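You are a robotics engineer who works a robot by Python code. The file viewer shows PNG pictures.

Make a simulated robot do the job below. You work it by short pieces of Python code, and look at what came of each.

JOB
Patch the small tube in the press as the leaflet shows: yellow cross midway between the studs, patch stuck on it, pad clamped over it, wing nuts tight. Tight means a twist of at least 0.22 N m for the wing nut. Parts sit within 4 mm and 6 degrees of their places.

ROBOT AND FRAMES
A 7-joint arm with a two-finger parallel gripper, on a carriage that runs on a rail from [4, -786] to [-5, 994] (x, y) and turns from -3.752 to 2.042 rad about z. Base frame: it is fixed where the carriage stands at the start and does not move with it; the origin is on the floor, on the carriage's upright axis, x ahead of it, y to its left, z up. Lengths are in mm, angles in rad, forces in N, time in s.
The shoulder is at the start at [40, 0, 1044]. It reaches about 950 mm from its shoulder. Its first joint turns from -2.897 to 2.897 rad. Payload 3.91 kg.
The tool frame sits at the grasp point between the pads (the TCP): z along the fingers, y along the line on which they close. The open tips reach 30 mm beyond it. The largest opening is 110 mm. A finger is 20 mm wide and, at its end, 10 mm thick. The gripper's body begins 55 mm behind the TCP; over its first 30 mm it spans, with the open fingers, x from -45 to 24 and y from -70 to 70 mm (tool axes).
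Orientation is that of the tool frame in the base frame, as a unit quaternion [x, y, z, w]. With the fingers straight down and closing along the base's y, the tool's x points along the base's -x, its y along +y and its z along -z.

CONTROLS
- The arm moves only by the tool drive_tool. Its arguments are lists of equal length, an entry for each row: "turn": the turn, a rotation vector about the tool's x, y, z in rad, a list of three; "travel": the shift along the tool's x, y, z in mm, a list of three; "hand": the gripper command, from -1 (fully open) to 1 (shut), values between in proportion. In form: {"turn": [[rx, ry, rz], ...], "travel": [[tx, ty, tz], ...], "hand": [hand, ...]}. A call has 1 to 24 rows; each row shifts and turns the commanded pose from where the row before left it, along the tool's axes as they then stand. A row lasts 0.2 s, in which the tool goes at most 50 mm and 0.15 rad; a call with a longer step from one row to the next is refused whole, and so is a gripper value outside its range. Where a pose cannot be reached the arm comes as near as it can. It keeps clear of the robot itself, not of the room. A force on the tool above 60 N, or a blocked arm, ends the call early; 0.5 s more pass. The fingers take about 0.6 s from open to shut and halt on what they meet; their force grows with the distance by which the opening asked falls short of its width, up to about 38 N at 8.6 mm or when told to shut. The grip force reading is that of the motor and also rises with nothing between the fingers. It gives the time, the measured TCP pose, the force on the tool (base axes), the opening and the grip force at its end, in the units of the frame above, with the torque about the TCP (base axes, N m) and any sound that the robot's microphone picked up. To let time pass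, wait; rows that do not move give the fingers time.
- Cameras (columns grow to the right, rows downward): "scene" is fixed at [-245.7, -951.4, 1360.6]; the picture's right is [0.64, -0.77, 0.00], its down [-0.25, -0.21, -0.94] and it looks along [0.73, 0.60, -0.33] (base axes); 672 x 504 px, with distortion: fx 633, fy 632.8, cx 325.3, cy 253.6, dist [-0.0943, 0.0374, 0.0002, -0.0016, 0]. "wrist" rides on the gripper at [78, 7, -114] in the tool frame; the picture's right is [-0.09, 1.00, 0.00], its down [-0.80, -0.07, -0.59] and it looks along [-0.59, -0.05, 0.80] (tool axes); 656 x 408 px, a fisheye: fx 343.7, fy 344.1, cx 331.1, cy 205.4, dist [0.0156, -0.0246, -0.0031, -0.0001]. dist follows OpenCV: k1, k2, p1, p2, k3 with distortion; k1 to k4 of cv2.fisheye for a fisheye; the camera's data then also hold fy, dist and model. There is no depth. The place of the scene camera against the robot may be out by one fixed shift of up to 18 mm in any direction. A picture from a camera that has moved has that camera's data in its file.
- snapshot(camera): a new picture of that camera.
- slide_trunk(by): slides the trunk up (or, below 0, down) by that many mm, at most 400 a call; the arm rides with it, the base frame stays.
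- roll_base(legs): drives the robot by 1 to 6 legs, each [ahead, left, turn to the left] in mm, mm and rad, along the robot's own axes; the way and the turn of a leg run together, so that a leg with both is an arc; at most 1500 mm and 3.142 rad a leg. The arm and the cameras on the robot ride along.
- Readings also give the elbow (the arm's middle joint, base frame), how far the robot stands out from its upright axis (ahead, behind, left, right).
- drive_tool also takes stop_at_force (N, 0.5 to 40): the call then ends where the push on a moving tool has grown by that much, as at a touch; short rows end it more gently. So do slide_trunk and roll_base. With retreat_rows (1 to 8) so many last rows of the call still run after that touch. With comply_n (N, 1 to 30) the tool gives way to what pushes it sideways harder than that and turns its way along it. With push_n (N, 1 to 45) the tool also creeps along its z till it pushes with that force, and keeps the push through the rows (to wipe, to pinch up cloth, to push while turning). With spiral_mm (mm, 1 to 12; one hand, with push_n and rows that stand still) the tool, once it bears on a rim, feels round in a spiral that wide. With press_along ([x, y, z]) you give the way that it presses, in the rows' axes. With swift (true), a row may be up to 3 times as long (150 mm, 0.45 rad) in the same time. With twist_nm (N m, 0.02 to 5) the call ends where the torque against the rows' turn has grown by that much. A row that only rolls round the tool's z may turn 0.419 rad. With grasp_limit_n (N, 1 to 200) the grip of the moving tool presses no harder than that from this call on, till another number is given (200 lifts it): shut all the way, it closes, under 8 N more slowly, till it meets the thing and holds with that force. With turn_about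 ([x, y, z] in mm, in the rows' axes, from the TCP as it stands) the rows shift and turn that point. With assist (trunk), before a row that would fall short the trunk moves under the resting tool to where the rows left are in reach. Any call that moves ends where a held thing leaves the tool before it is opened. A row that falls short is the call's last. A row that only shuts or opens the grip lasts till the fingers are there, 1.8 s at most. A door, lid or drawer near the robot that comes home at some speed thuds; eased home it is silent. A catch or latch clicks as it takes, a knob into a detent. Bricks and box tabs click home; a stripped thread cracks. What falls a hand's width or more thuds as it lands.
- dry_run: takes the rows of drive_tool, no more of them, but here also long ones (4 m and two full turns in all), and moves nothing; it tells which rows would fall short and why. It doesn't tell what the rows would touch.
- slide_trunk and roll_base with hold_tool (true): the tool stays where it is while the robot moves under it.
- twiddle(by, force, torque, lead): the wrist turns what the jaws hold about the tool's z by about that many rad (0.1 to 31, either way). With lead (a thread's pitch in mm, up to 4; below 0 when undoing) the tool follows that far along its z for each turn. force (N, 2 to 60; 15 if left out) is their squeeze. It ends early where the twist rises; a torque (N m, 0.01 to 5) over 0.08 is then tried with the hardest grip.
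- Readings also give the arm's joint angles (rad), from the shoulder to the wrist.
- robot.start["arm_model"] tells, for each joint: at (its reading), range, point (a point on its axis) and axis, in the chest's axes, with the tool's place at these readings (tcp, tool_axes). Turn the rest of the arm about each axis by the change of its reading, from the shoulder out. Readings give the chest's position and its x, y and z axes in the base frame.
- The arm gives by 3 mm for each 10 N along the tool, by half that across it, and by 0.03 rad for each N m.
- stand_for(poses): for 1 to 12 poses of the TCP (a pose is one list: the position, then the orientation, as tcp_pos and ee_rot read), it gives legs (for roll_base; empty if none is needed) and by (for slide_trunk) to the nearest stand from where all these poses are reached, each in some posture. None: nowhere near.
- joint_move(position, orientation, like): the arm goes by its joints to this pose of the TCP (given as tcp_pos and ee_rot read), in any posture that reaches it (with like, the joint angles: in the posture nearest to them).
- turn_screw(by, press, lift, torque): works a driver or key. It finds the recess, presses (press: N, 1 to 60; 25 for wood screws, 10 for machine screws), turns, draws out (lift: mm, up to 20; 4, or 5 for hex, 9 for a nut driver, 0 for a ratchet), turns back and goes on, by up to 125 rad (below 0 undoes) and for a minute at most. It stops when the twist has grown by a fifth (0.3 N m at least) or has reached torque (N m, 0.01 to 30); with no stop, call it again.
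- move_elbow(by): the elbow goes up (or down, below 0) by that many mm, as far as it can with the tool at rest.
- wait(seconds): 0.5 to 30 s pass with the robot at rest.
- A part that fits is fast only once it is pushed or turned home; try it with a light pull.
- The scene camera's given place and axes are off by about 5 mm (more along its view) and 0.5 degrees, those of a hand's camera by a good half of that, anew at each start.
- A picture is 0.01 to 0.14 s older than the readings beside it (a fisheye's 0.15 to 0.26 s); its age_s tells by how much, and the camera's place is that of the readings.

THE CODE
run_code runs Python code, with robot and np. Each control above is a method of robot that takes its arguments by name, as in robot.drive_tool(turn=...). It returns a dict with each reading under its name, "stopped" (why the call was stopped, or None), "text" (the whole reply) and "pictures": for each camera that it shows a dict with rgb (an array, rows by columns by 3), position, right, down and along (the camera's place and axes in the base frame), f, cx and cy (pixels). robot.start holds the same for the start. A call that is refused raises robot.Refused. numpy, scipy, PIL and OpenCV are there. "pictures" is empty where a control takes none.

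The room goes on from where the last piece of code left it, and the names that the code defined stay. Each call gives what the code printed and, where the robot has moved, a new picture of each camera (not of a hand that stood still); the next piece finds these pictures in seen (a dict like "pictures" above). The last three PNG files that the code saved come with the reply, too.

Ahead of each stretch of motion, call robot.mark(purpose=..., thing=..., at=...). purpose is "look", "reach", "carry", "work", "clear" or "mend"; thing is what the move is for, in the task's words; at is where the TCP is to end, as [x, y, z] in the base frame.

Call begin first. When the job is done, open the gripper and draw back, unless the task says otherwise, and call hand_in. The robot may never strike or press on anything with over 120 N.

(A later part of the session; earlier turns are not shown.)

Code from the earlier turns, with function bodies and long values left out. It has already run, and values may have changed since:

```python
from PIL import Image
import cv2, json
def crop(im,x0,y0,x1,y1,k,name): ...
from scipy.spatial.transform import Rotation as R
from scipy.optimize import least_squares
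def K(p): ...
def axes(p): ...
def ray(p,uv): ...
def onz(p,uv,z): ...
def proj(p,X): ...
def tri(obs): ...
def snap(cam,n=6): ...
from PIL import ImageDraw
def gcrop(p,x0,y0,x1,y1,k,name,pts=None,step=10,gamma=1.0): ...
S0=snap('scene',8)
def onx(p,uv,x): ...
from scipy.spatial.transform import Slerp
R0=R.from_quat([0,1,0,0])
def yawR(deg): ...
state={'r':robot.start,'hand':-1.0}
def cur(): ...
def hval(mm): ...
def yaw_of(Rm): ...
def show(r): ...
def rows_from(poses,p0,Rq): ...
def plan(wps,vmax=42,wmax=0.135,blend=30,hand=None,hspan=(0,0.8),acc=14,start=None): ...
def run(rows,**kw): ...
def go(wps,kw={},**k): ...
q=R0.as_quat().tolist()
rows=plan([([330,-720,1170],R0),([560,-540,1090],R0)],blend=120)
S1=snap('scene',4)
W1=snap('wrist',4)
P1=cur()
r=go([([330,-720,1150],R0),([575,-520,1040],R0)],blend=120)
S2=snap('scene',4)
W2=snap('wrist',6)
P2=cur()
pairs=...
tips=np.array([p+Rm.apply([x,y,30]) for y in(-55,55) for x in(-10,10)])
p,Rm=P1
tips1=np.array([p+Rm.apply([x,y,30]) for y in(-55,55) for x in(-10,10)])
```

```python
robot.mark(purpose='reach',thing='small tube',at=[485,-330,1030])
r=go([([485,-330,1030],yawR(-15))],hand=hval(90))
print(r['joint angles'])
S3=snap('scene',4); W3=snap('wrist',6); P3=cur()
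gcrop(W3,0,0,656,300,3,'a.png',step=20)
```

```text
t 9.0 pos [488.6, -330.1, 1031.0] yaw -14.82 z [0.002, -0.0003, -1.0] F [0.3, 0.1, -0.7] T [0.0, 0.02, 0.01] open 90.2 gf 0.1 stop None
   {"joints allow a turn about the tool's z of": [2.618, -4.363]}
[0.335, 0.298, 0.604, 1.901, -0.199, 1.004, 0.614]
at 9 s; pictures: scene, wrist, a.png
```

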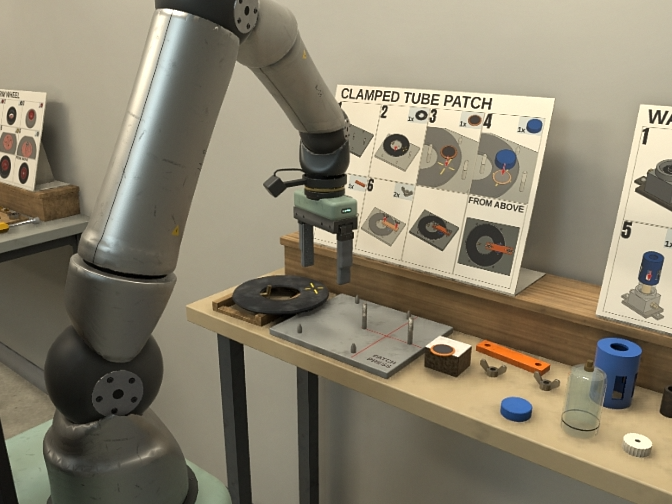

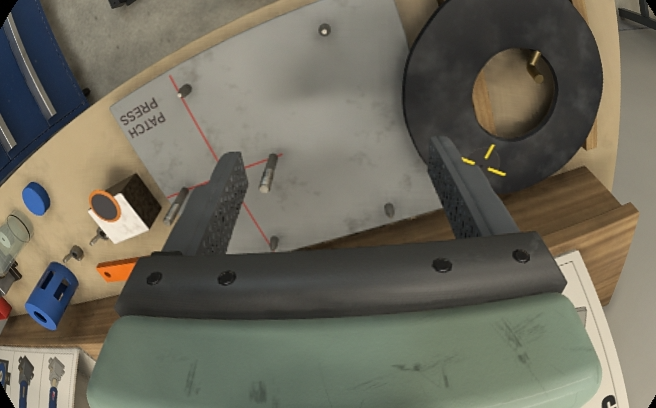

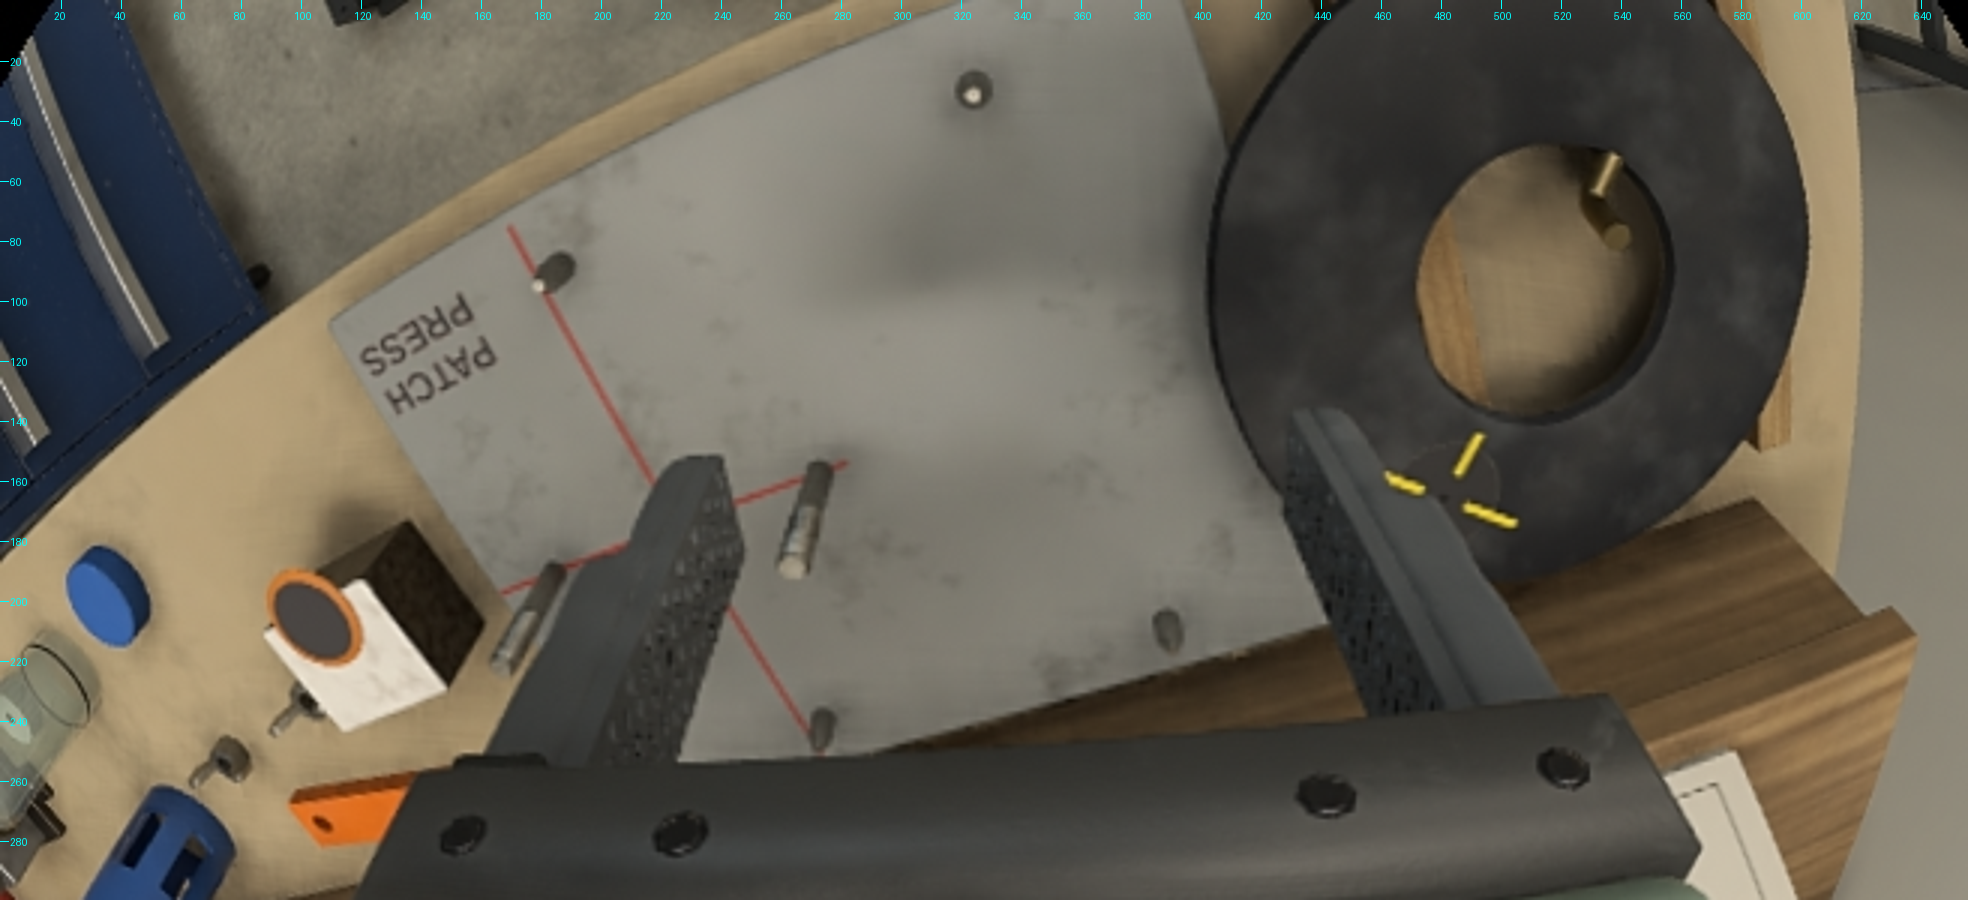

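```python
def montage(items,name,h=12,k=12,cols=6,gamma=.85):
    W=(2*h+1)*k; rows=(len(items)+cols-1)//cols
    M=Image.new('RGB',(W*cols,W*rows))
    for i,(lab,p,uv) in enumerate(items):
        u,v=uv
        A=np.array([[1/k,0,u-(W-1)/2/k],[0,1/k,v-(W-1)/2/k]])
        a=cv2.warpAffine(p['rgb'],A,(W,W),flags=cv2.INTER_CUBIC|cv2.WARP_INVERSE_MAP)
        a=(255*(a/255.)**gamma).astype(np.uint8)
        I=Image.fromarray(a); d=ImageDraw.Draw(I); c=(W-1)/2
        d.ellipse([c-2,c-2,c+2,c+2],fill=(255,0,255))
        for j in range(-h,h+1):
            L=10 if j%5==0 else 4
            d.line([c+j*k,W-L,c+j*k,W],fill=(0,255,255)); d.line([0,c+j*k,L,c+j*k],fill=(0,255,255))
        d.text((14,2),'%s %.1f %.1f'%(lab,u,v),fill=(0,255,0)); d.rectangle([0,0,W-1,W-1],outline=(0,0,0))
        M.paste(I,((i%cols)*W,(i//cols)*W))
    M.save(name)
OB={'S':{'redX':(386,335.7),'s1top':(364.3,303.3),'s2top':(410.3,317),'h1':(487,344.5),'h2':(537.5,364),'n1':(492,368.5),'n2':(545.7,381.7),'cross':(313.5,287.8),'pcBR':(452.5,326.8),'pcBL':(341.5,293),'blkBL':(440,335.3),'blkBR':(471,345.3),'pcFR':(386.5,372.7),'p1':(299.2,323.5),'p2':(353,342.7),'p3':(356.7,294.7),'p4':(408.2,310),'redF':(350.5,356.5),'blkFR':(457.3,356.5),'blkFL':(424.7,346.3),'pad':(516,404.8),'patch':(442.1,348.7)},
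'W2':{'redX':(445.3,17.3),'s1top':(530.5,30.5),'s2top':(396,25),'h1':(265,126.5),'h2':(164.3,128.7),'n1':(200,56.5),'n2':(123.3,89),'cross':(635,103),'pcBR':(360,142),'pcBL':(597,135),'blkBL':(321.5,44),'blkBR':(241,58),'p4':(457.5,123.8),'p3':(571,123)},
'W3':{'s1top':(263.5,188.8),'s2top':(166.3,221.3),'h1':(107,274),'cross':(480.7,165.3),'pcFR':(109,106.5),'p1':(323.8,31),'p2':(179.2,94.7),'p3':(390,216),'p4':(273,249),'redF':(169.5,75),'blkBL':(148,229),'blkBR':(114.3,243),'blkFR':(87.5,210.5),'blkFL':(119.7,193),'pad':(33.5,199),'patch':(104,205.3)}}
IM={'S':S0,'W2':W2,'W3':W3}
for key,n in (('S','a.png'),('W2','b.png'),('W3','c.png')):
    montage([(k,IM[key],v) for k,v in OB[key].items()],n,h=12,k=11)
```

```text
at 9 s; pictures: a.png, b.png, c.png
```

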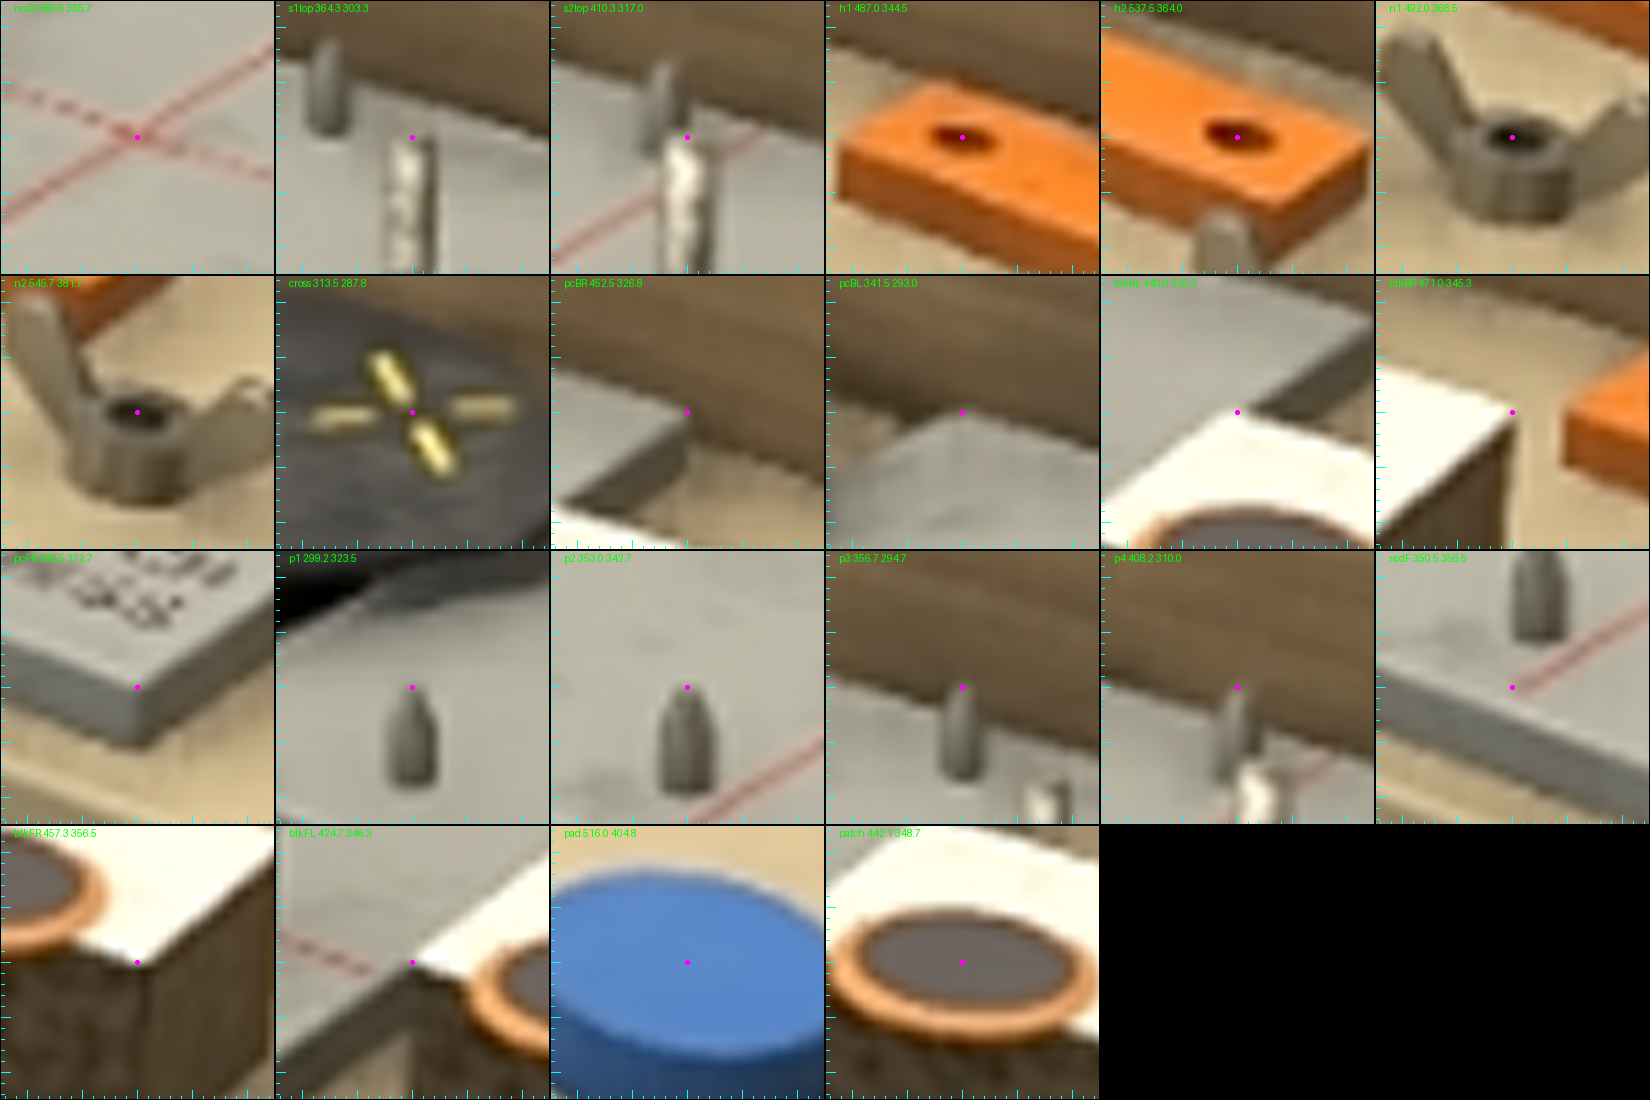

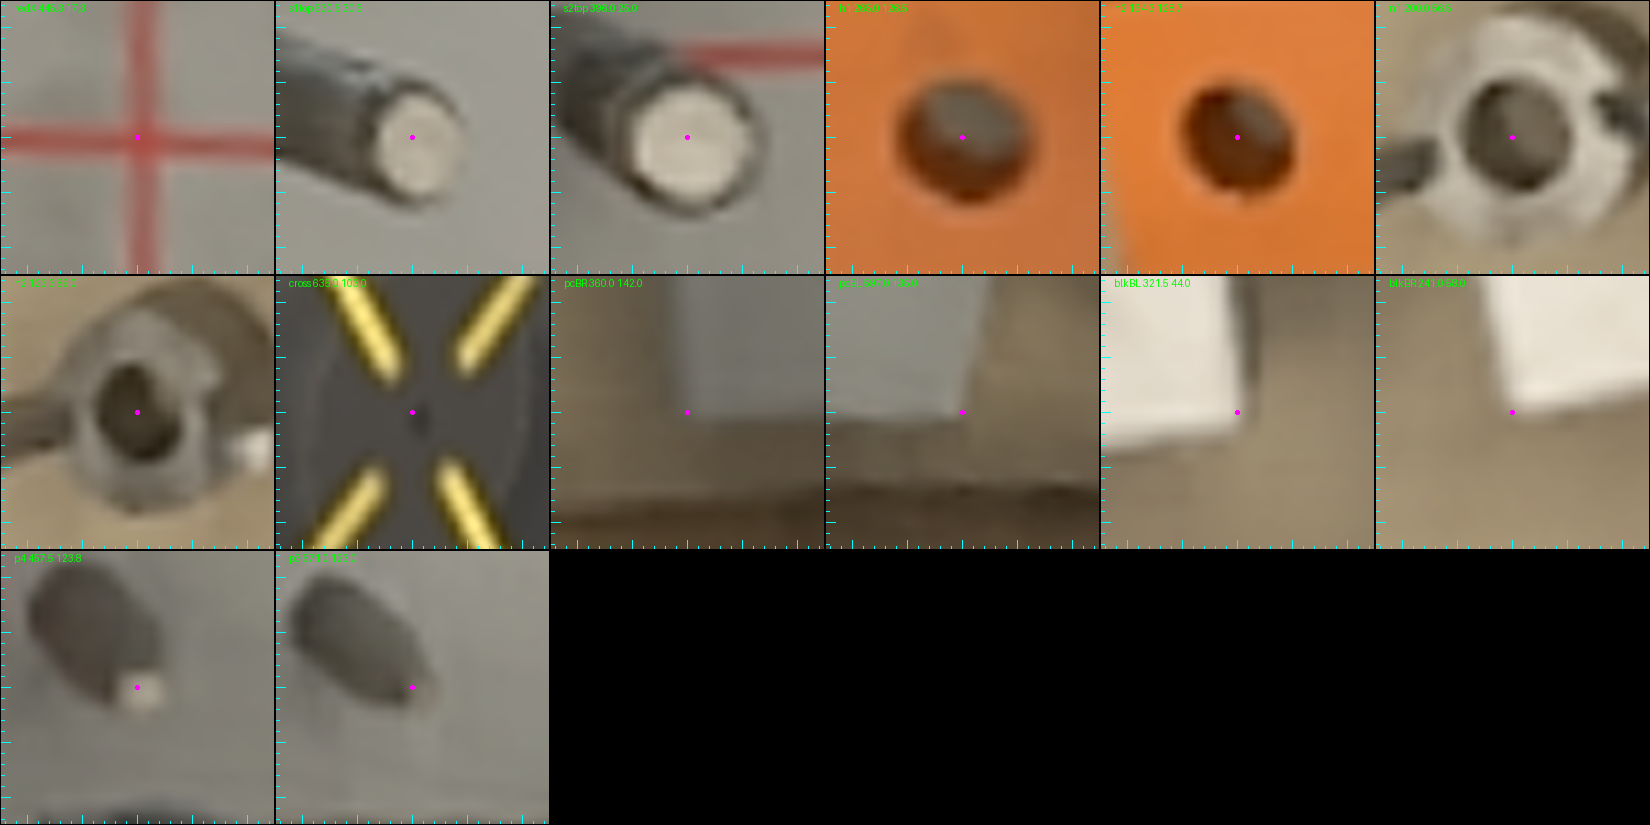

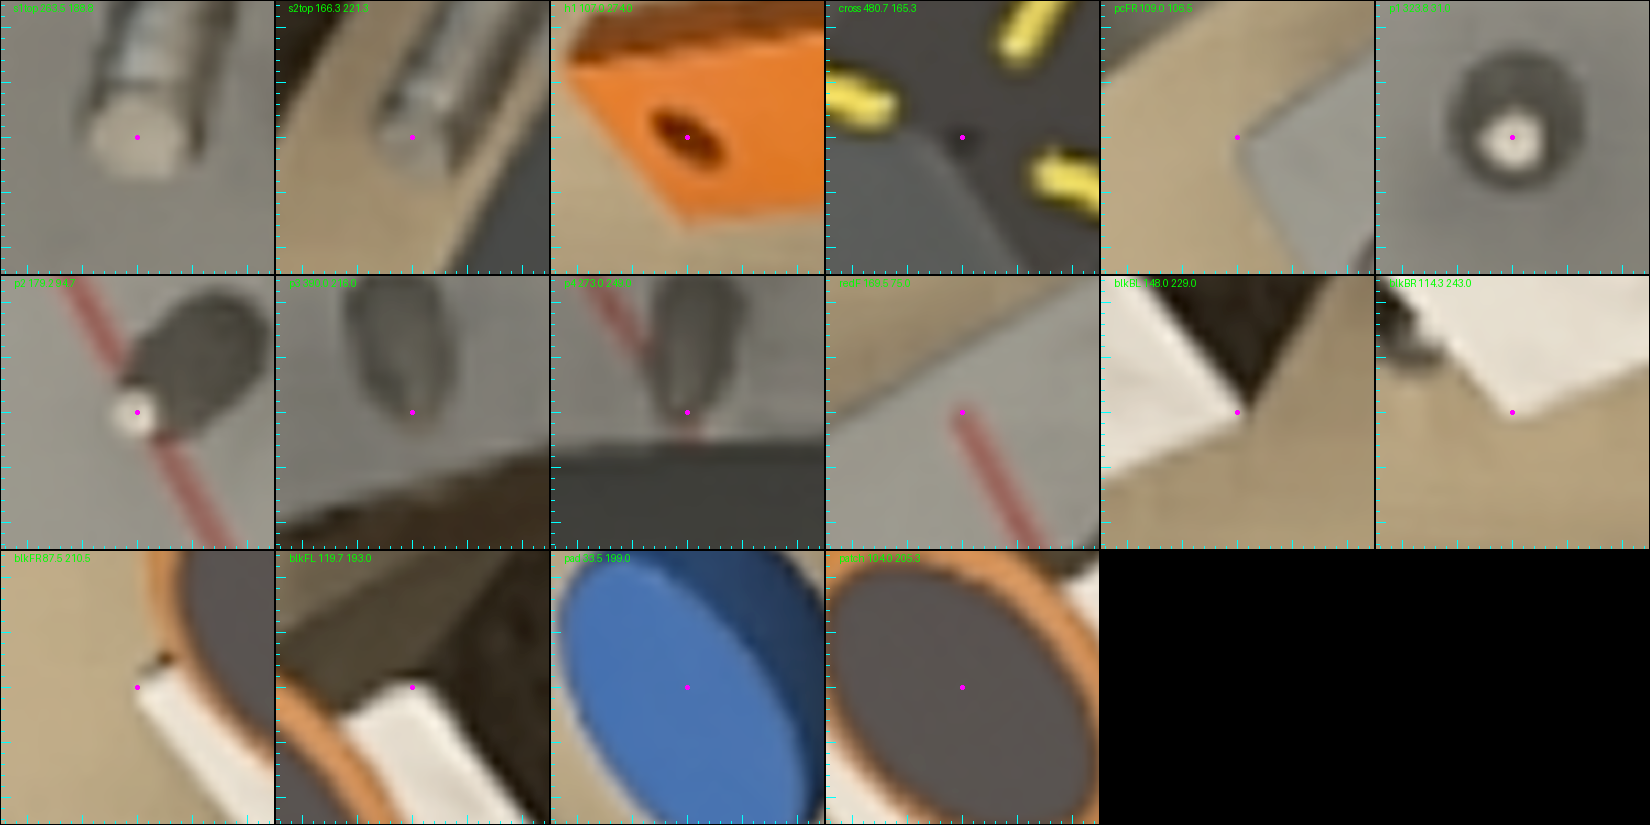

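```python
OB['S'].update({'s1top':(364.3,303.7),'s2top':(410.3,317.6),'n2':(545.9,381.8),'cross':(313.5,287.9),'p1':(299.2,323.8),'p2':(353,343),'p3':(356.7,295),'p4':(408.2,310.3),'redF':(350.7,356.8),'pad':(515.9,404.9),'patch':(442.3,348.5)})
OB['W2'].update({'redX':(445.7,17.8),'s1top':(531,31.1),'s2top':(396.4,25.5),'h1':(265.2,126.8),'h2':(164.3,129),'n1':(200.4,56.3),'n2':(123.5,89),'cross':(635.7,103.6),'pcBR':(360,142.6),'pcBL':(596.7,135.9),'blkBL':(321.9,45.4),'blkBR':(240.7,58.4),'p4':(457.7,124.1),'p3':(571.6,123.5)})
OB['W3'].update({'s1top':(263.5,188.9),'s2top':(166.3,222.3),'h1':(107.1,274.3),'cross':(480.7,165.6),'pcFR':(108.8,106.7),'p1':(323.8,31.2),'p2':(179,94.8),'p3':(390.2,216.5),'p4':(272.8,249.3),'redF':(169.2,74.6),'blkBL':(148.7,229.6),'blkBR':(114.3,243.9),'blkFR':(87.4,211),'blkFL':(120,192.2),'pad':(33.2,201),'patch':(103.9,206.2)})
OB['S'].pop('pad');OB['W3'].pop('pad')
# nominal camera in tool
def camintool(W,P):
    p,Rm=P; return Rm.inv().apply(np.array(W['position'])-p), Rm.inv()*R.from_matrix(axes(W))
L=[camintool(*a) for a in ((W1,P1),(W2,P2),(W3,P3))]
for a,b in L: print(a,b.as_rotvec()*1000)
Ct=np.mean([a for a,b in L],0); CR=R.concatenate([b for a,b in L]).mean()
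def toolpose(W):
    Rt=R.from_matrix(axes(W))*CR.inv(); return np.array(W['position'])-Rt.apply(Ct),Rt
def adj(p,d):
    q=dict(p); A=axes(p); q['position']=np.array(p['position'])+A@d[:3]; B=A@R.from_rotvec(d[3:]*1e-3).as_matrix()
    q['right'],q['down'],q['along']=B.T; return q
Wtool=dict(W2); Wtool['position']=Ct; Wtool['right'],Wtool['down'],Wtool['along']=CR.as_matrix().T
it=[('a',W2,(220.5,153.3)),('b',W2,(230,186)),('c',W2,(448.7,135.7)),('d',W2,(445.5,170)),('a',W3,(240,151.5)),('b',W3,(247.5,184)),('c',W3,(430,136.3)),('d',W3,(427,170.5)),
('s',W2,(153.7,277.7)),('s',W2,(226.3,277.3)),('s',W2,(441.8,264.8)),('s',W2,(520.7,255.5)),
('S1',S1,(613.2,273.6)),('S1',S1,(567.2,263.5)),('S1',S1,(468.2,242)),('S1',S1,(432.3,234)),
('S2',S2,(478.3,230.1)),('S2',S2,(465.2,227.5)),('S2',S2,(435,221.4)),('S2',S2,(422.9,219.1))]
montage(it,'a.png',h=12,k=11,gamma=.6)
gcrop(S3,280,180,370,290,9,'b.png',gamma=.7)
```

```text
[  77.9     6.57 -112.91] [-483.2  -525.01 1596.35]
[  79.1     8.57 -113.32] [-481.8  -523.39 1597.36]
[  78.57    8.15 -112.65] [-479.91 -526.25 1599.26]
at 9 s; pictures: a.png, b.png
```

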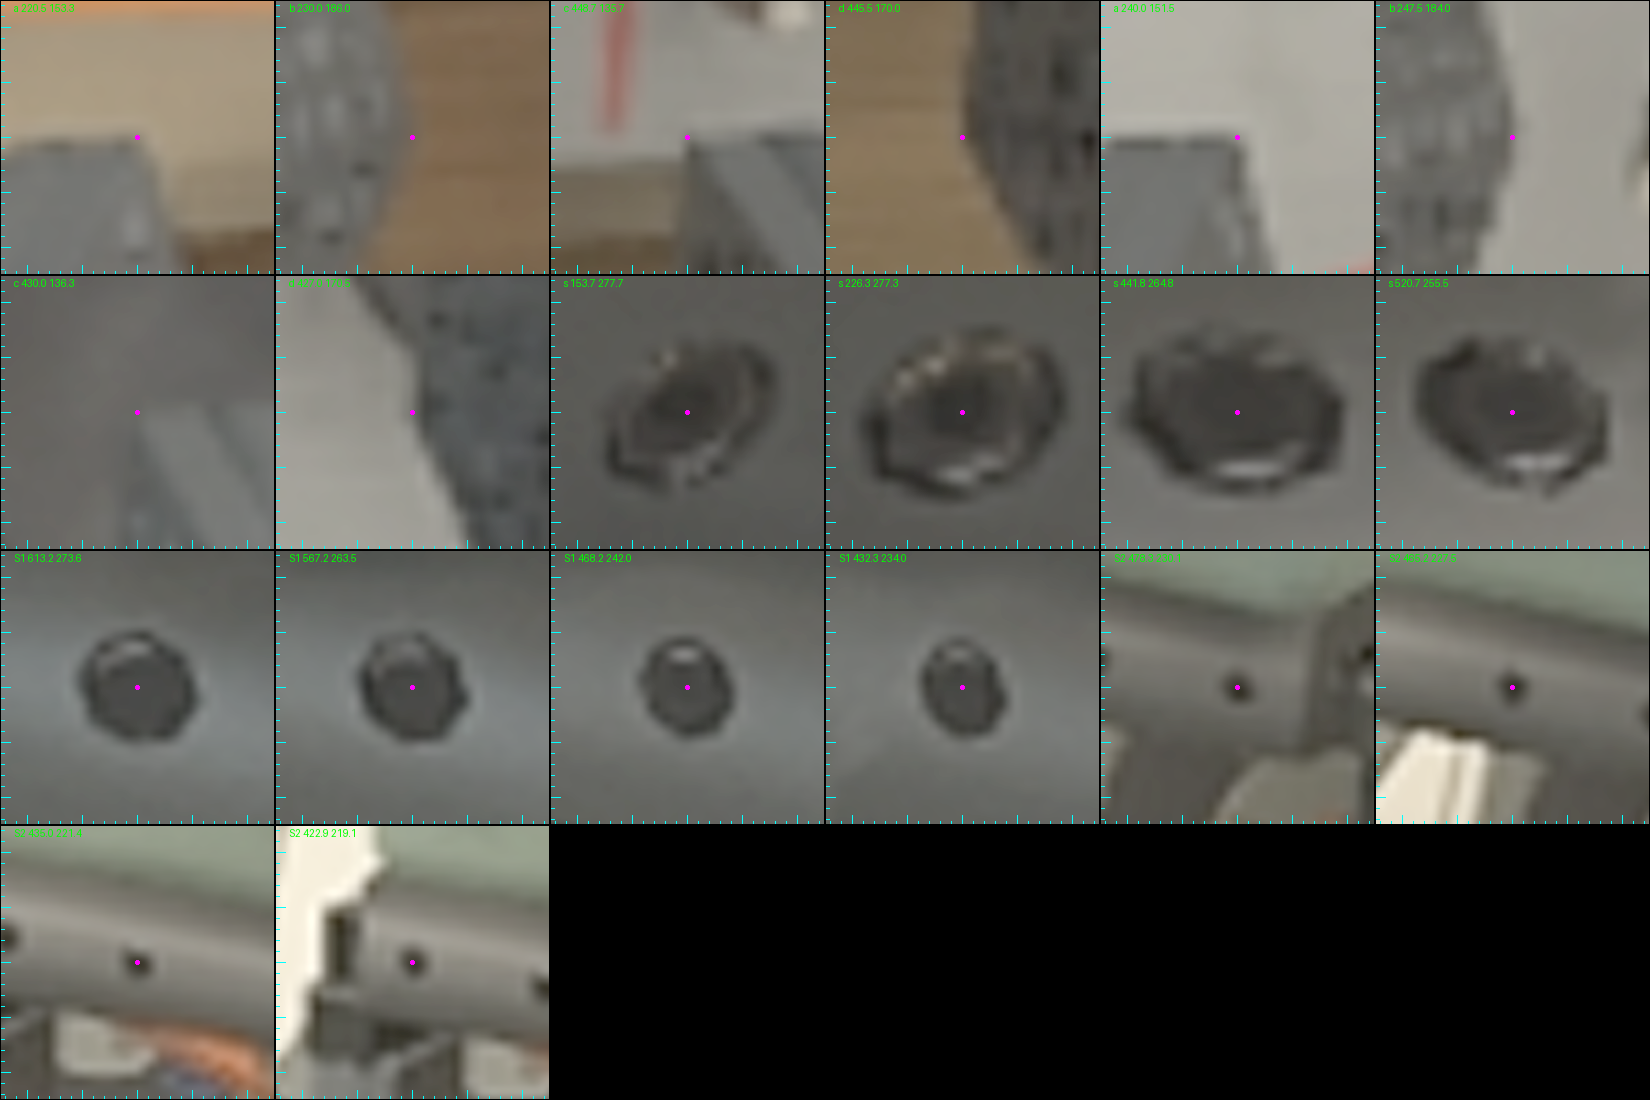

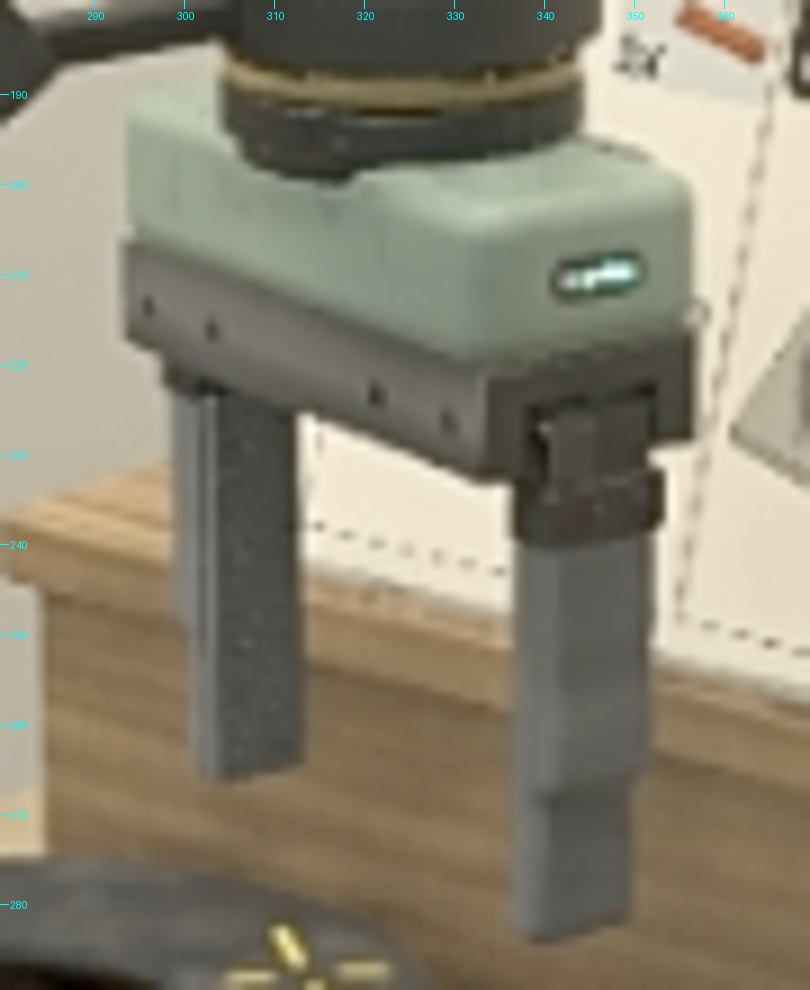

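```python
PO={'W1':P1,'W2':P2,'W3':P3}; IM['W1']=W1
TW=[((10,-54.9,30),(220.8,153.2)),((10,54.9,30),(448.7,135.6)),((10,-45.1,30),(240.6,151.3)),((10,45.1,30),(429.8,135.9))]
TWb=[((-10,-54.9,30),(230.5,186)),((-10,54.9,30),(445,170)),((-10,-45.1,30),(248.3,184.5)),((-10,45.1,30),(427,170.5))]
SCW=[(153.7,277.5),(226.3,277.1),(441.8,264.6),(520.7,255.4)]
SCS={'W1':[(613.3,273.6),(567.2,263.6),(468.2,242.1),(432.3,234.2)],'W2':[(478.3,230.2),(465.2,227.6),(435,221.5),(422.9,219.1)],'W3':[(329.3,226.3),(321.3,223.4),(303,216.2),(295.8,213.6)]}
TS={'W1':[((10,54.9,30),(421,377)),((10,-54.9,30),(612.8,447.3))],'W2':[((10,54.9,30),(419.3,273.3)),((10,-54.9,30),(484.3,290.3))],'W3':[((10,45.1,30),(303.8,266.4)),((-10,45.1,30),(313.2,264.6))]}
def meanpose(k):
    a,Ra=toolpose(IM[k]); b,Rb=PO[k]; return (a+b)/2,R.concatenate([Ra,Rb]).mean()
def wcam(Wt,pose,rgb=None):
    p,Rm=pose; q=dict(Wt); q['position']=p+Rm.apply(Wt['position']); q['right'],q['down'],q['along']=(Rm.as_matrix()@axes(Wt)).T
    if rgb is not None: q['rgb']=rgb
    return q
SAMEZ=[['redX','pcBR','pcBL','pcFR','redF'],['s1top','s2top'],['p1','p2','p3','p4'],['h1','h2'],['n1','n2'],['blkBL','blkBR','blkFL','blkFR']]
def BA(verbose=True):
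    global SC,WT,PT,CAM,POSE
    names=sorted({n for o in OB.values() for n in o if sum(n in oo for oo in OB.values())>1}); views=list(PO)
    X0=[tri([(IM[k],o[n]) for k,o in OB.items() if n in o])[0] for n in names]
    mp={k:meanpose(k) for k in views}
    x0=np.r_[np.zeros(12),[22,-64,29,55],np.zeros(6*len(views)),np.ravel(X0)]
    def unpack(x):
        sc=adj(S0,x[:6]); wt=adj(Wtool,x[6:12]); dv=x[16:16+6*len(views)].reshape(-1,6)
        pose={k:(mp[k][0]+dv[i,:3],R.from_rotvec(dv[i,3:]*1e-3)*mp[k][1]) for i,k in enumerate(views)}
        cam={k:wcam(wt,pose[k],IM[k]['rgb']) for k in views}; cam['S']=sc
        return sc,wt,dv,pose,cam,dict(zip(names,x[16+6*len(views):].reshape(-1,3)))
    def f(x,dbg=False):
        sc,wt,dv,pose,cam,pt=unpack(x); res={}
        for k,o in OB.items():
            ns=[n for n in o if n in pt]
            res[k]=(proj(cam[k],[pt[n] for n in ns])-np.array([o[n] for n in ns])).ravel()/.35
        res['tw']=(proj(wt,[a for a,b in TW])-np.array([b for a,b in TW])).ravel()/.6
        res['twb']=(proj(wt,[a for a,b in TWb])-np.array([b for a,b in TWb])).ravel()/1.5
        sx,sz,y1,y2=x[12:16]; scr=np.array([[sx,y,sz] for y in(-y2,-y1,y1,y2)])
        res['scw']=(proj(wt,scr)-SCW).ravel()/.8
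        for k,v in SCS.items(): res['sc'+k]=(proj(sc,pose[k][0]+pose[k][1].apply(scr))-v).ravel()/.3
        for k,v in TS.items(): res['ts'+k]=(proj(sc,pose[k][0]+pose[k][1].apply([a for a,b in v]))-np.array([b for a,b in v])).ravel()/.7
        res['pr']=np.r_[x[:3]/12,x[3:6]/9,x[6:9]/3,x[9:12]/6,(dv/np.array([.5,.5,.5,1.2,1.2,1.2])).ravel()]
        res['z']=np.concatenate([(lambda z:z-z.mean())(np.array([pt[n][2] for n in g if n in pt]))/.3 for g in SAMEZ])
        if dbg: return res
        return np.concatenate(list(res.values()))
    s=least_squares(f,x0,loss='soft_l1',f_scale=2)
    SC,WT,dv,POSE,CAM,PT=unpack(s.x)
    if verbose:
        sd=np.sqrt(np.diag(np.linalg.inv(s.jac.T@s.jac)))
        print(s.x[:16]);print(sd[:16]);print(dv)
        print({k:round(float(np.sqrt(np.mean(v**2))),2) for k,v in f(s.x,True).items()})
        for n,e in zip(names,sd[16+6*len(views):].reshape(-1,3)): print(n,PT[n],e)
BA()
```

```text
[ -5.16   0.21   5.1    6.29  -4.49  -0.95  -3.28  -0.26  -1.9   -1.83   1.55  -0.86  23.06 -62.36  24.93  45.42]
[0.85 0.83 1.09 0.9  1.   1.55 0.21 0.39 0.41 2.34 1.56 1.34 0.36 0.32 0.11 0.16]
[[-0.09  0.21  0.09 -0.18 -0.11 -0.19]
 [ 0.2   0.53  0.14  0.26 -0.42  0.19]
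 [-0.11 -0.95 -0.23 -0.02  0.51  0.3 ]]
{'S': 0.85, 'W2': 0.53, 'W3': 26.39, 'tw': 0.72, 'twb': 0.6, 'scw': 0.27, 'scW1': 0.23, 'scW2': 0.37, 'scW3': 0.44, 'tsW1': 0.75, 'tsW2': 0.92, 'tsW3': 0.73, 'pr': 0.54, 'z': 0.43}
blkBL [ 530.28 -523.6   932.17] [0.55 0.53 0.61]
blkBR [ 532.08 -577.04  932.22] [0.58 0.56 0.61]
blkFL [ 486.29 -524.38  932.04] [0.58 0.63 0.6 ]
blkFR [ 488.59 -577.55  932.17] [0.63 0.65 0.6 ]
cross [ 568.97 -237.95  925.14] [0.73 0.79 0.81]
h1 [ 592.34 -574.95  910.09] [0.71 0.63 0.85]
h2 [ 582.3  -661.34  909.59] [0.74 0.67 0.83]
n1 [ 529.21 -614.48  907.95] [0.65 0.59 0.7 ]
n2 [ 540.87 -690.36  907.86] [0.74 0.67 0.7 ]
p1 [ 438.48 -319.96  924.48] [0.52 0.62 0.63]
p2 [ 439.17 -428.53  924.61] [0.52 0.6  0.62]
p3 [ 593.58 -319.08  924.45] [0.66 0.67 0.62]
p4 [ 594.61 -427.39  924.33] [0.62 0.61 0.63]
patch [ 490.99 -550.73  934.42] [0.63 0.7  0.7 ]
pcBL [ 612.2  -269.14  909.71] [0.83 1.01 0.67]
pcBR [ 613.21 -501.94  909.76] [0.73 0.6  0.66]
pcFR [ 420.28 -502.29  909.4 ] [0.6  0.66 0.62]
redF [ 423.61 -436.03  909.88] [0.55 0.61 0.64]
redX [ 516.72 -435.83  909.75] [0.57 0.6  0.65]
s1top [ 516.41 -391.81  954.39] [0.5  0.56 0.57]
s2top [ 516.93 -479.52  954.43] [0.5  0.52 0.58]
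at 9 s; pictures: none, as the robot has not moved
```

```python
OB['W3']['h2']=OB['W3'].pop('h1'); BA()
from scipy.ndimage import map_coordinates, gaussian_filter
def circ(c,r,z,n=72,a0=0,a1=360):
    a=np.radians(np.linspace(a0,a1,n,endpoint=False)); return np.c_[c[0]+r*np.cos(a),c[1]+r*np.sin(a),np.full(n,z)]
def fitc(P):
    P=np.array(P)[:,:2]; A=np.c_[2*P,np.ones(len(P))]; s=np.linalg.lstsq(A,(P**2).sum(1),rcond=None)[0]; r=np.sqrt(s[2]+s[0]**2+s[1]**2); return s[:2],r,np.std(np.linalg.norm(P-s[:2],axis=1))
o3=[(572,0),(590,30),(600,60),(602,80),(597,115),(580,148),(545,180),(404,95),(409,55),(447,0),(413,135)]
i3=[(515,47.5),(535,49),(552,65),(557,88),(545,122),(510,140.5),(482,127),(471.5,98),(481,70),(495,55)]
for z in(921,923,925):
    print(z,fitc(onz(CAM['W3'],o3,z)),fitc(onz(CAM['W3'],i3,z)))
c,ro,_=fitc(onz(CAM['W3'],o3,924)); c2,ri,_=fitc(onz(CAM['W3'],i3,924))
pts=np.r_[circ(c,ro,924),circ(c,ri,924)]
gcrop(CAM['W3'],390,0,630,210,6,'a.png',pts=proj(CAM['W3'],pts),gamma=.6)
gcrop(SC,200,260,345,335,11,'b.png',pts=proj(SC,pts),gamma=.6)
gcrop(CAM['W2'],570,0,656,150,8,'c.png',pts=proj(CAM['W2'],pts),gamma=.6)
```

```text
[ -5.23   0.25   5.06   6.41  -4.36  -0.6   -3.26  -0.39  -1.94  -2.69   1.52  -0.85  23.08 -62.35  24.94  45.43]
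[0.85 0.83 1.09 0.89 1.01 1.54 0.21 0.39 0.41 2.32 1.56 1.34 0.36 0.32 0.11 0.16]
[[-0.1   0.21  0.06 -0.07 -0.07 -0.24]
 [ 0.26  0.57  0.06  0.74 -0.19  0.6 ]
 [-0.15 -1.03 -0.11 -0.49  0.31 -0.06]]
{'S': 0.74, 'W2': 0.37, 'W3': 0.36, 'tw': 0.73, 'twb': 0.59, 'scw': 0.24, 'scW1': 0.26, 'scW2': 0.31, 'scW3': 0.44, 'tsW1': 0.74, 'tsW2': 0.92, 'tsW3': 0.71, 'pr': 0.58, 'z': 0.32}
blkBL [ 530.27 -523.57  932.46] [0.55 0.55 0.6 ]
blkBR [ 532.08 -576.96  932.47] [0.58 0.56 0.6 ]
blkFL [ 486.22 -524.52  932.28] [0.58 0.63 0.59]
blkFR [ 488.49 -577.7   932.42] [0.63 0.66 0.6 ]
cross [ 568.9  -238.18  925.44] [0.73 0.8  0.8 ]
h1 [ 593.02 -574.68  908.73] [0.69 0.6  0.74]
h2 [ 582.79 -661.55  908.68] [0.72 0.66 0.72]
n1 [ 529.36 -614.4   907.81] [0.66 0.6  0.7 ]
n2 [ 541.05 -690.29  907.7 ] [0.74 0.68 0.7 ]
p1 [ 438.49 -320.07  924.73] [0.53 0.64 0.63]
p2 [ 439.15 -428.61  924.85] [0.52 0.62 0.61]
p3 [ 593.51 -319.25  924.74] [0.66 0.68 0.61]
p4 [ 594.54 -427.49  924.63] [0.62 0.62 0.61]
patch [ 490.92 -550.9   934.64] [0.62 0.69 0.68]
pcBL [ 612.2  -269.11  909.82] [0.83 1.02 0.67]
pcBR [ 613.26 -501.85  909.83] [0.73 0.62 0.66]
pcFR [ 420.26 -502.45  909.52] [0.6  0.66 0.62]
redF [ 423.61 -436.16  910.  ] [0.55 0.62 0.64]
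redX [ 516.78 -435.8   909.84] [0.58 0.61 0.65]
s1top [ 516.39 -391.93  954.63] [0.5  0.58 0.57]
s2top [ 516.92 -479.55  954.7 ] [0.5  0.53 0.57]
921 (array([ 520.73, -199.37]), np.float64(87.78708296351265), np.float64(1.2092714409749765)) (array([ 520.49, -199.17]), np.float64(37.36648543059705), np.float64(0.47684985769059546))
923 (array([ 519.76, -200.32]), np.float64(87.0028285276627), np.float64(1.198468297053164)) (array([ 519.52, -200.12]), np.float64(37.032668302138084), np.float64(0.47258987315184586))
925 (array([ 518.79, -201.27]), np.float64(86.21857409181376), np.float64(1.187665153131361)) (array([ 518.55, -201.07]), np.float64(36.69885117367028), np.float64(0.4683298886130656))
at 9 s; pictures: a.png, b.png, c.png
```

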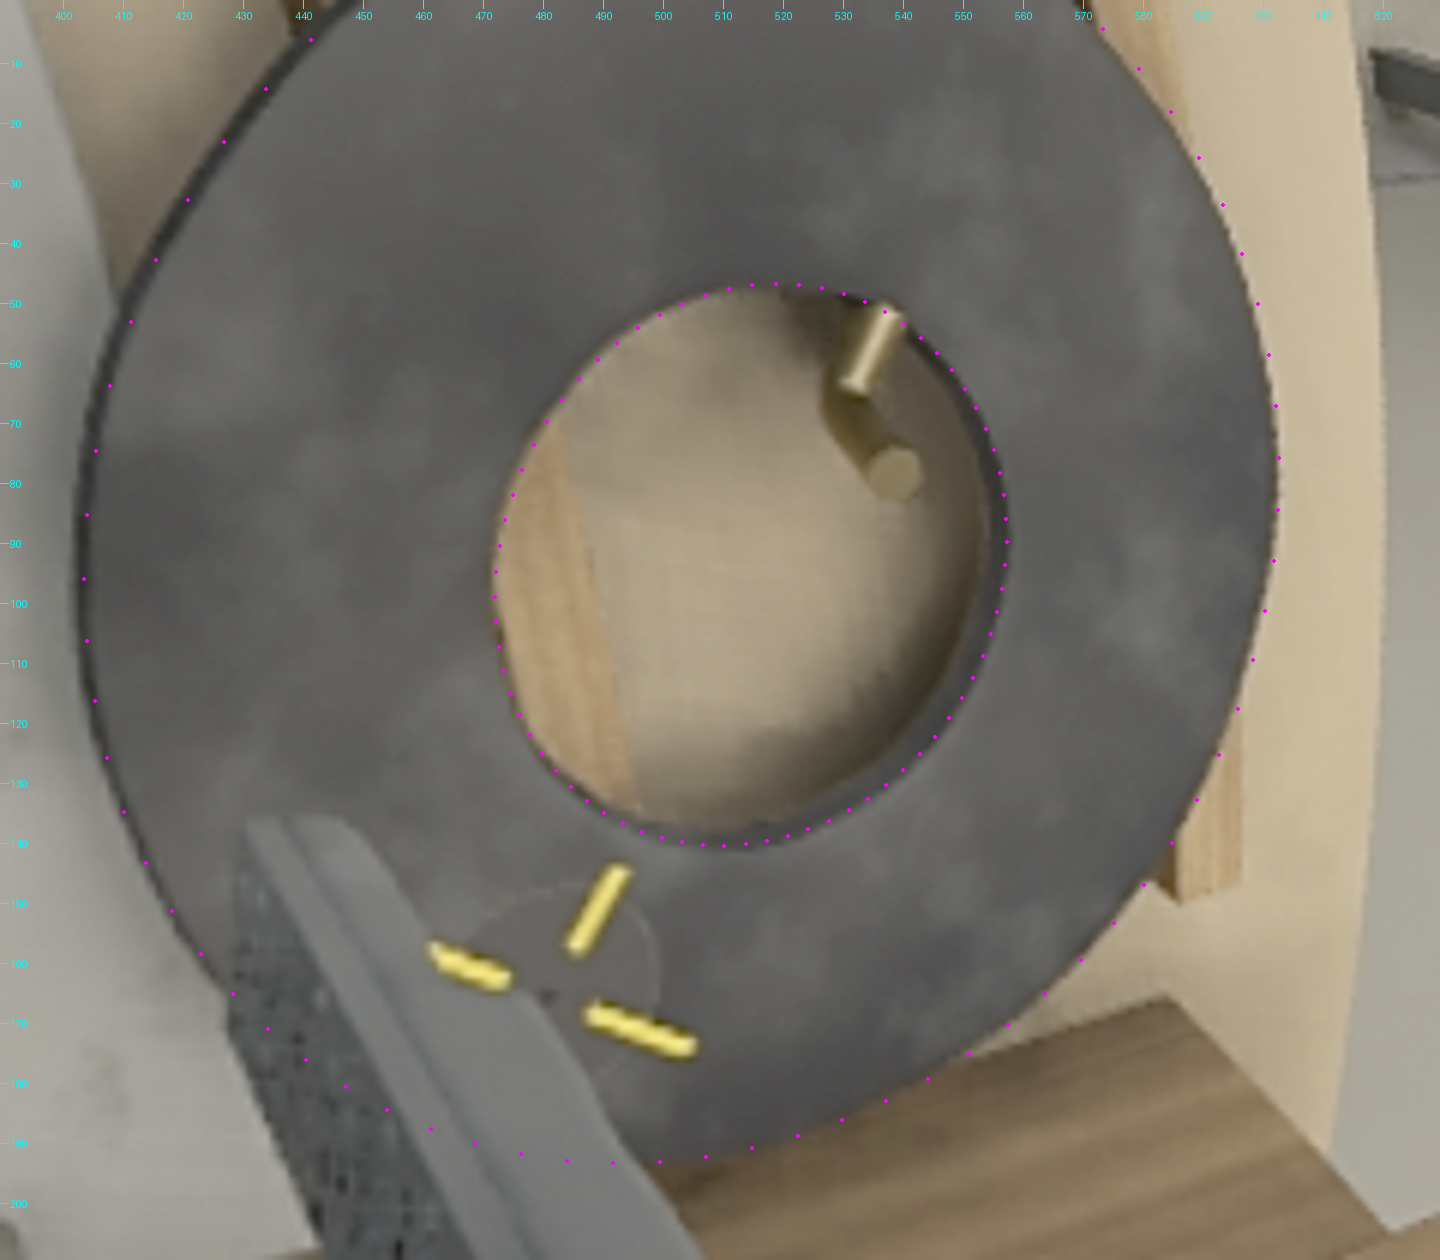

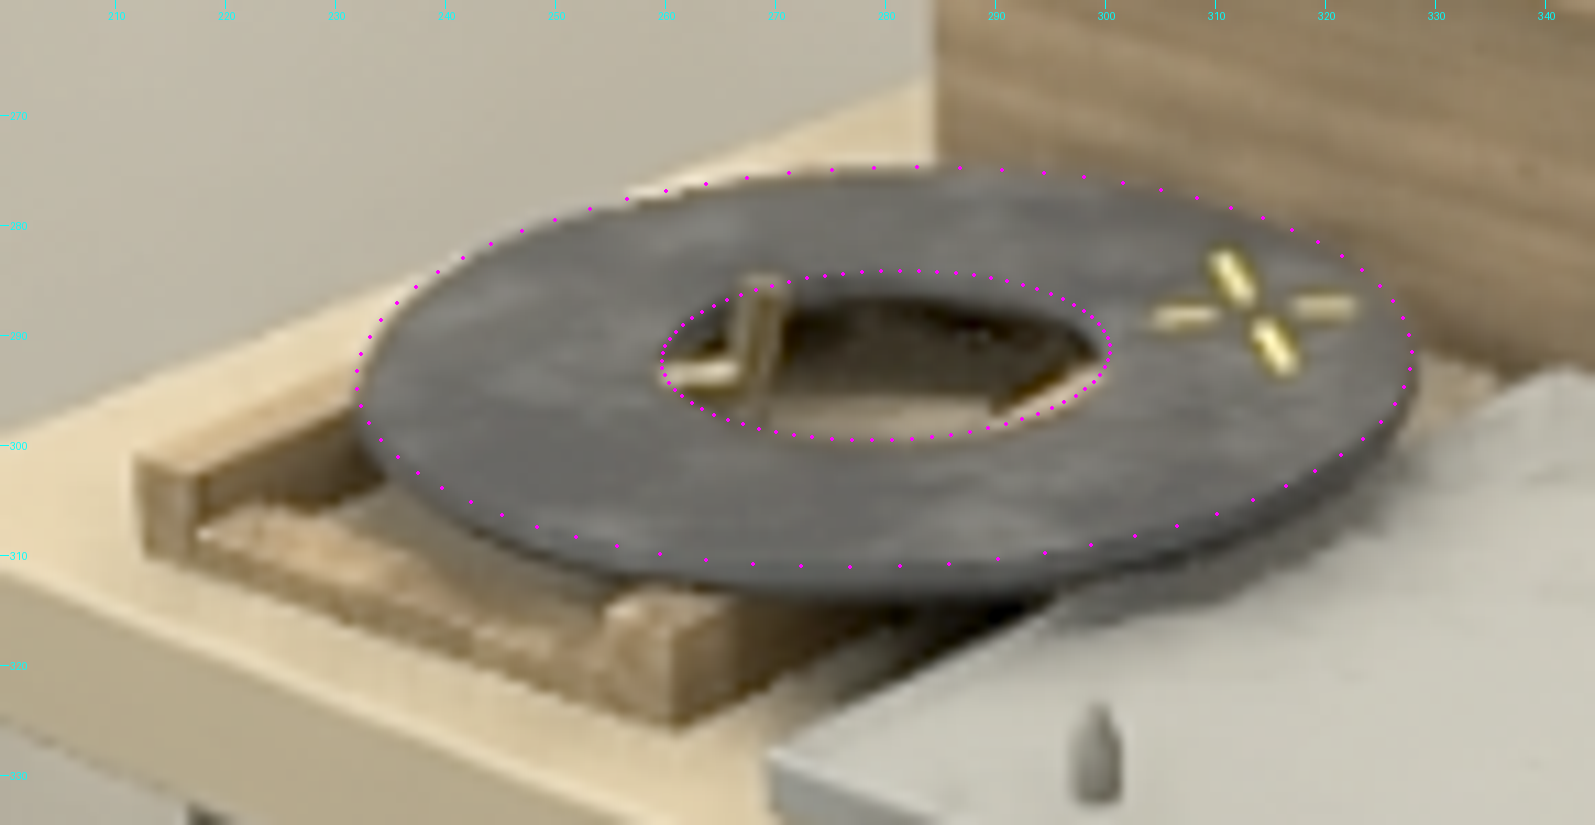

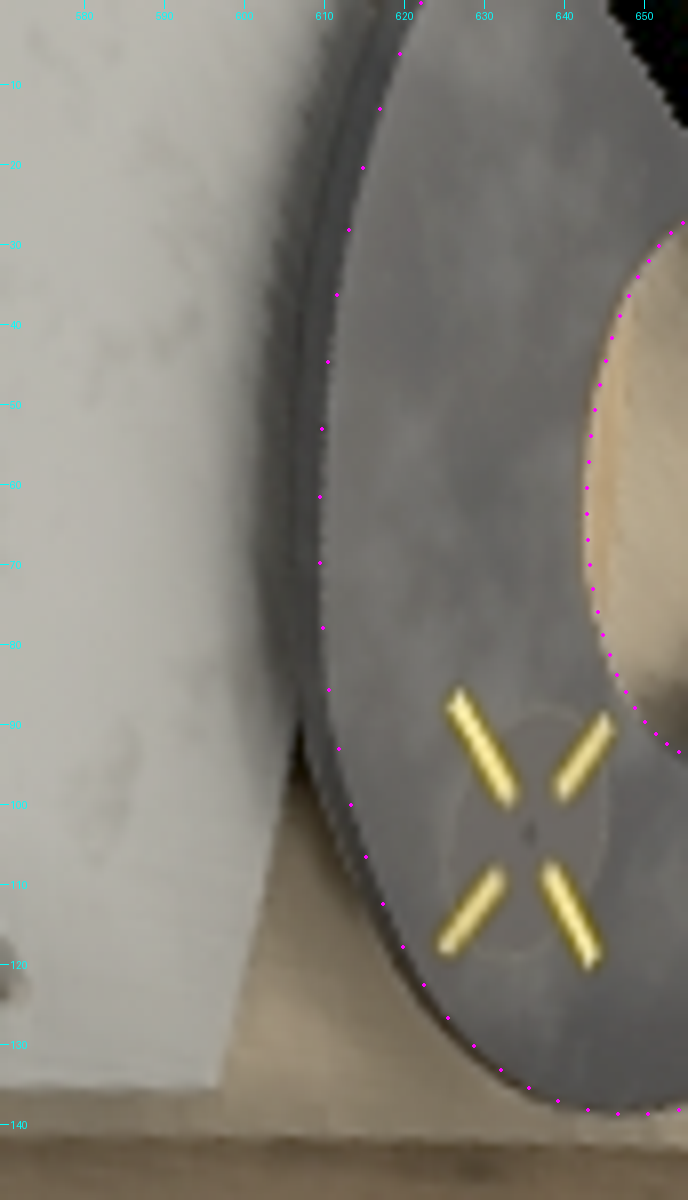

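```python
def look(k,n=5):
    IM[k]=snap('wrist',n); IM['S'+k]=snap('scene',4); P=cur(); PO_all[k]=P
    a,Ra=toolpose(IM[k]); pose=((a+P[0])/2,R.concatenate([Ra,P[1]]).mean())
    print('pose diff',a-P[0],(Ra*P[1].inv()).as_rotvec()*1e3)
    POSE[k]=pose; CAM[k]=wcam(WT,pose,IM[k]['rgb']); s=dict(SC); s['rgb']=IM['S'+k]['rgb']; return CAM[k],s
PO_all=dict(PO)
tc=np.array([519.2,-200.5]); ga=np.radians(-127.5); G=tc+62*np.array([np.cos(ga),np.sin(ga)])
print(onz(CAM['W3'],[(485,80),(495,130)],916), tri([(SC,(260.8,316)),(CAM['W3'],(437,0))]))
robot.mark(purpose='reach',thing='small tube',at=[G[0],G[1],947.5])
r=go([([G[0],G[1],1000],yawR(-37.5)),([G[0],G[1],968],yawR(-37.5))],hand=hval(68))
w,s=look('W4')
pts=np.r_[circ(tc,87,924),circ(tc,36.5,924),[PT['cross']]]
gcrop(w,100,0,620,270,3,'a.png',pts=proj(w,pts),gamma=.6,step=20)
gcrop(s,200,220,345,335,8,'b.png',gamma=.6)
```

```text
[[ 504.54 -222.    916.  ]
 [ 546.97 -219.45  916.  ]] (array([ 437.67, -239.86,  915.01]), [4.66, 4.66])
t 10.7 pos [482.6, -248.1, 967.7] yaw -37.56 z [0.0032, 0.0031, -1.0] F [0.5, 0.7, 0.3] T [-0.01, 0.0, 0.01] open 68.0 gf 0.0 stop None
   {"joints allow a turn about the tool's z of": [2.967, -4.887]}
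pose diff [-1.46 -1.19  0.7 ] [-1.22 -1.43  1.94]
at 11 s; pictures: scene, wrist, a.png, b.png
```

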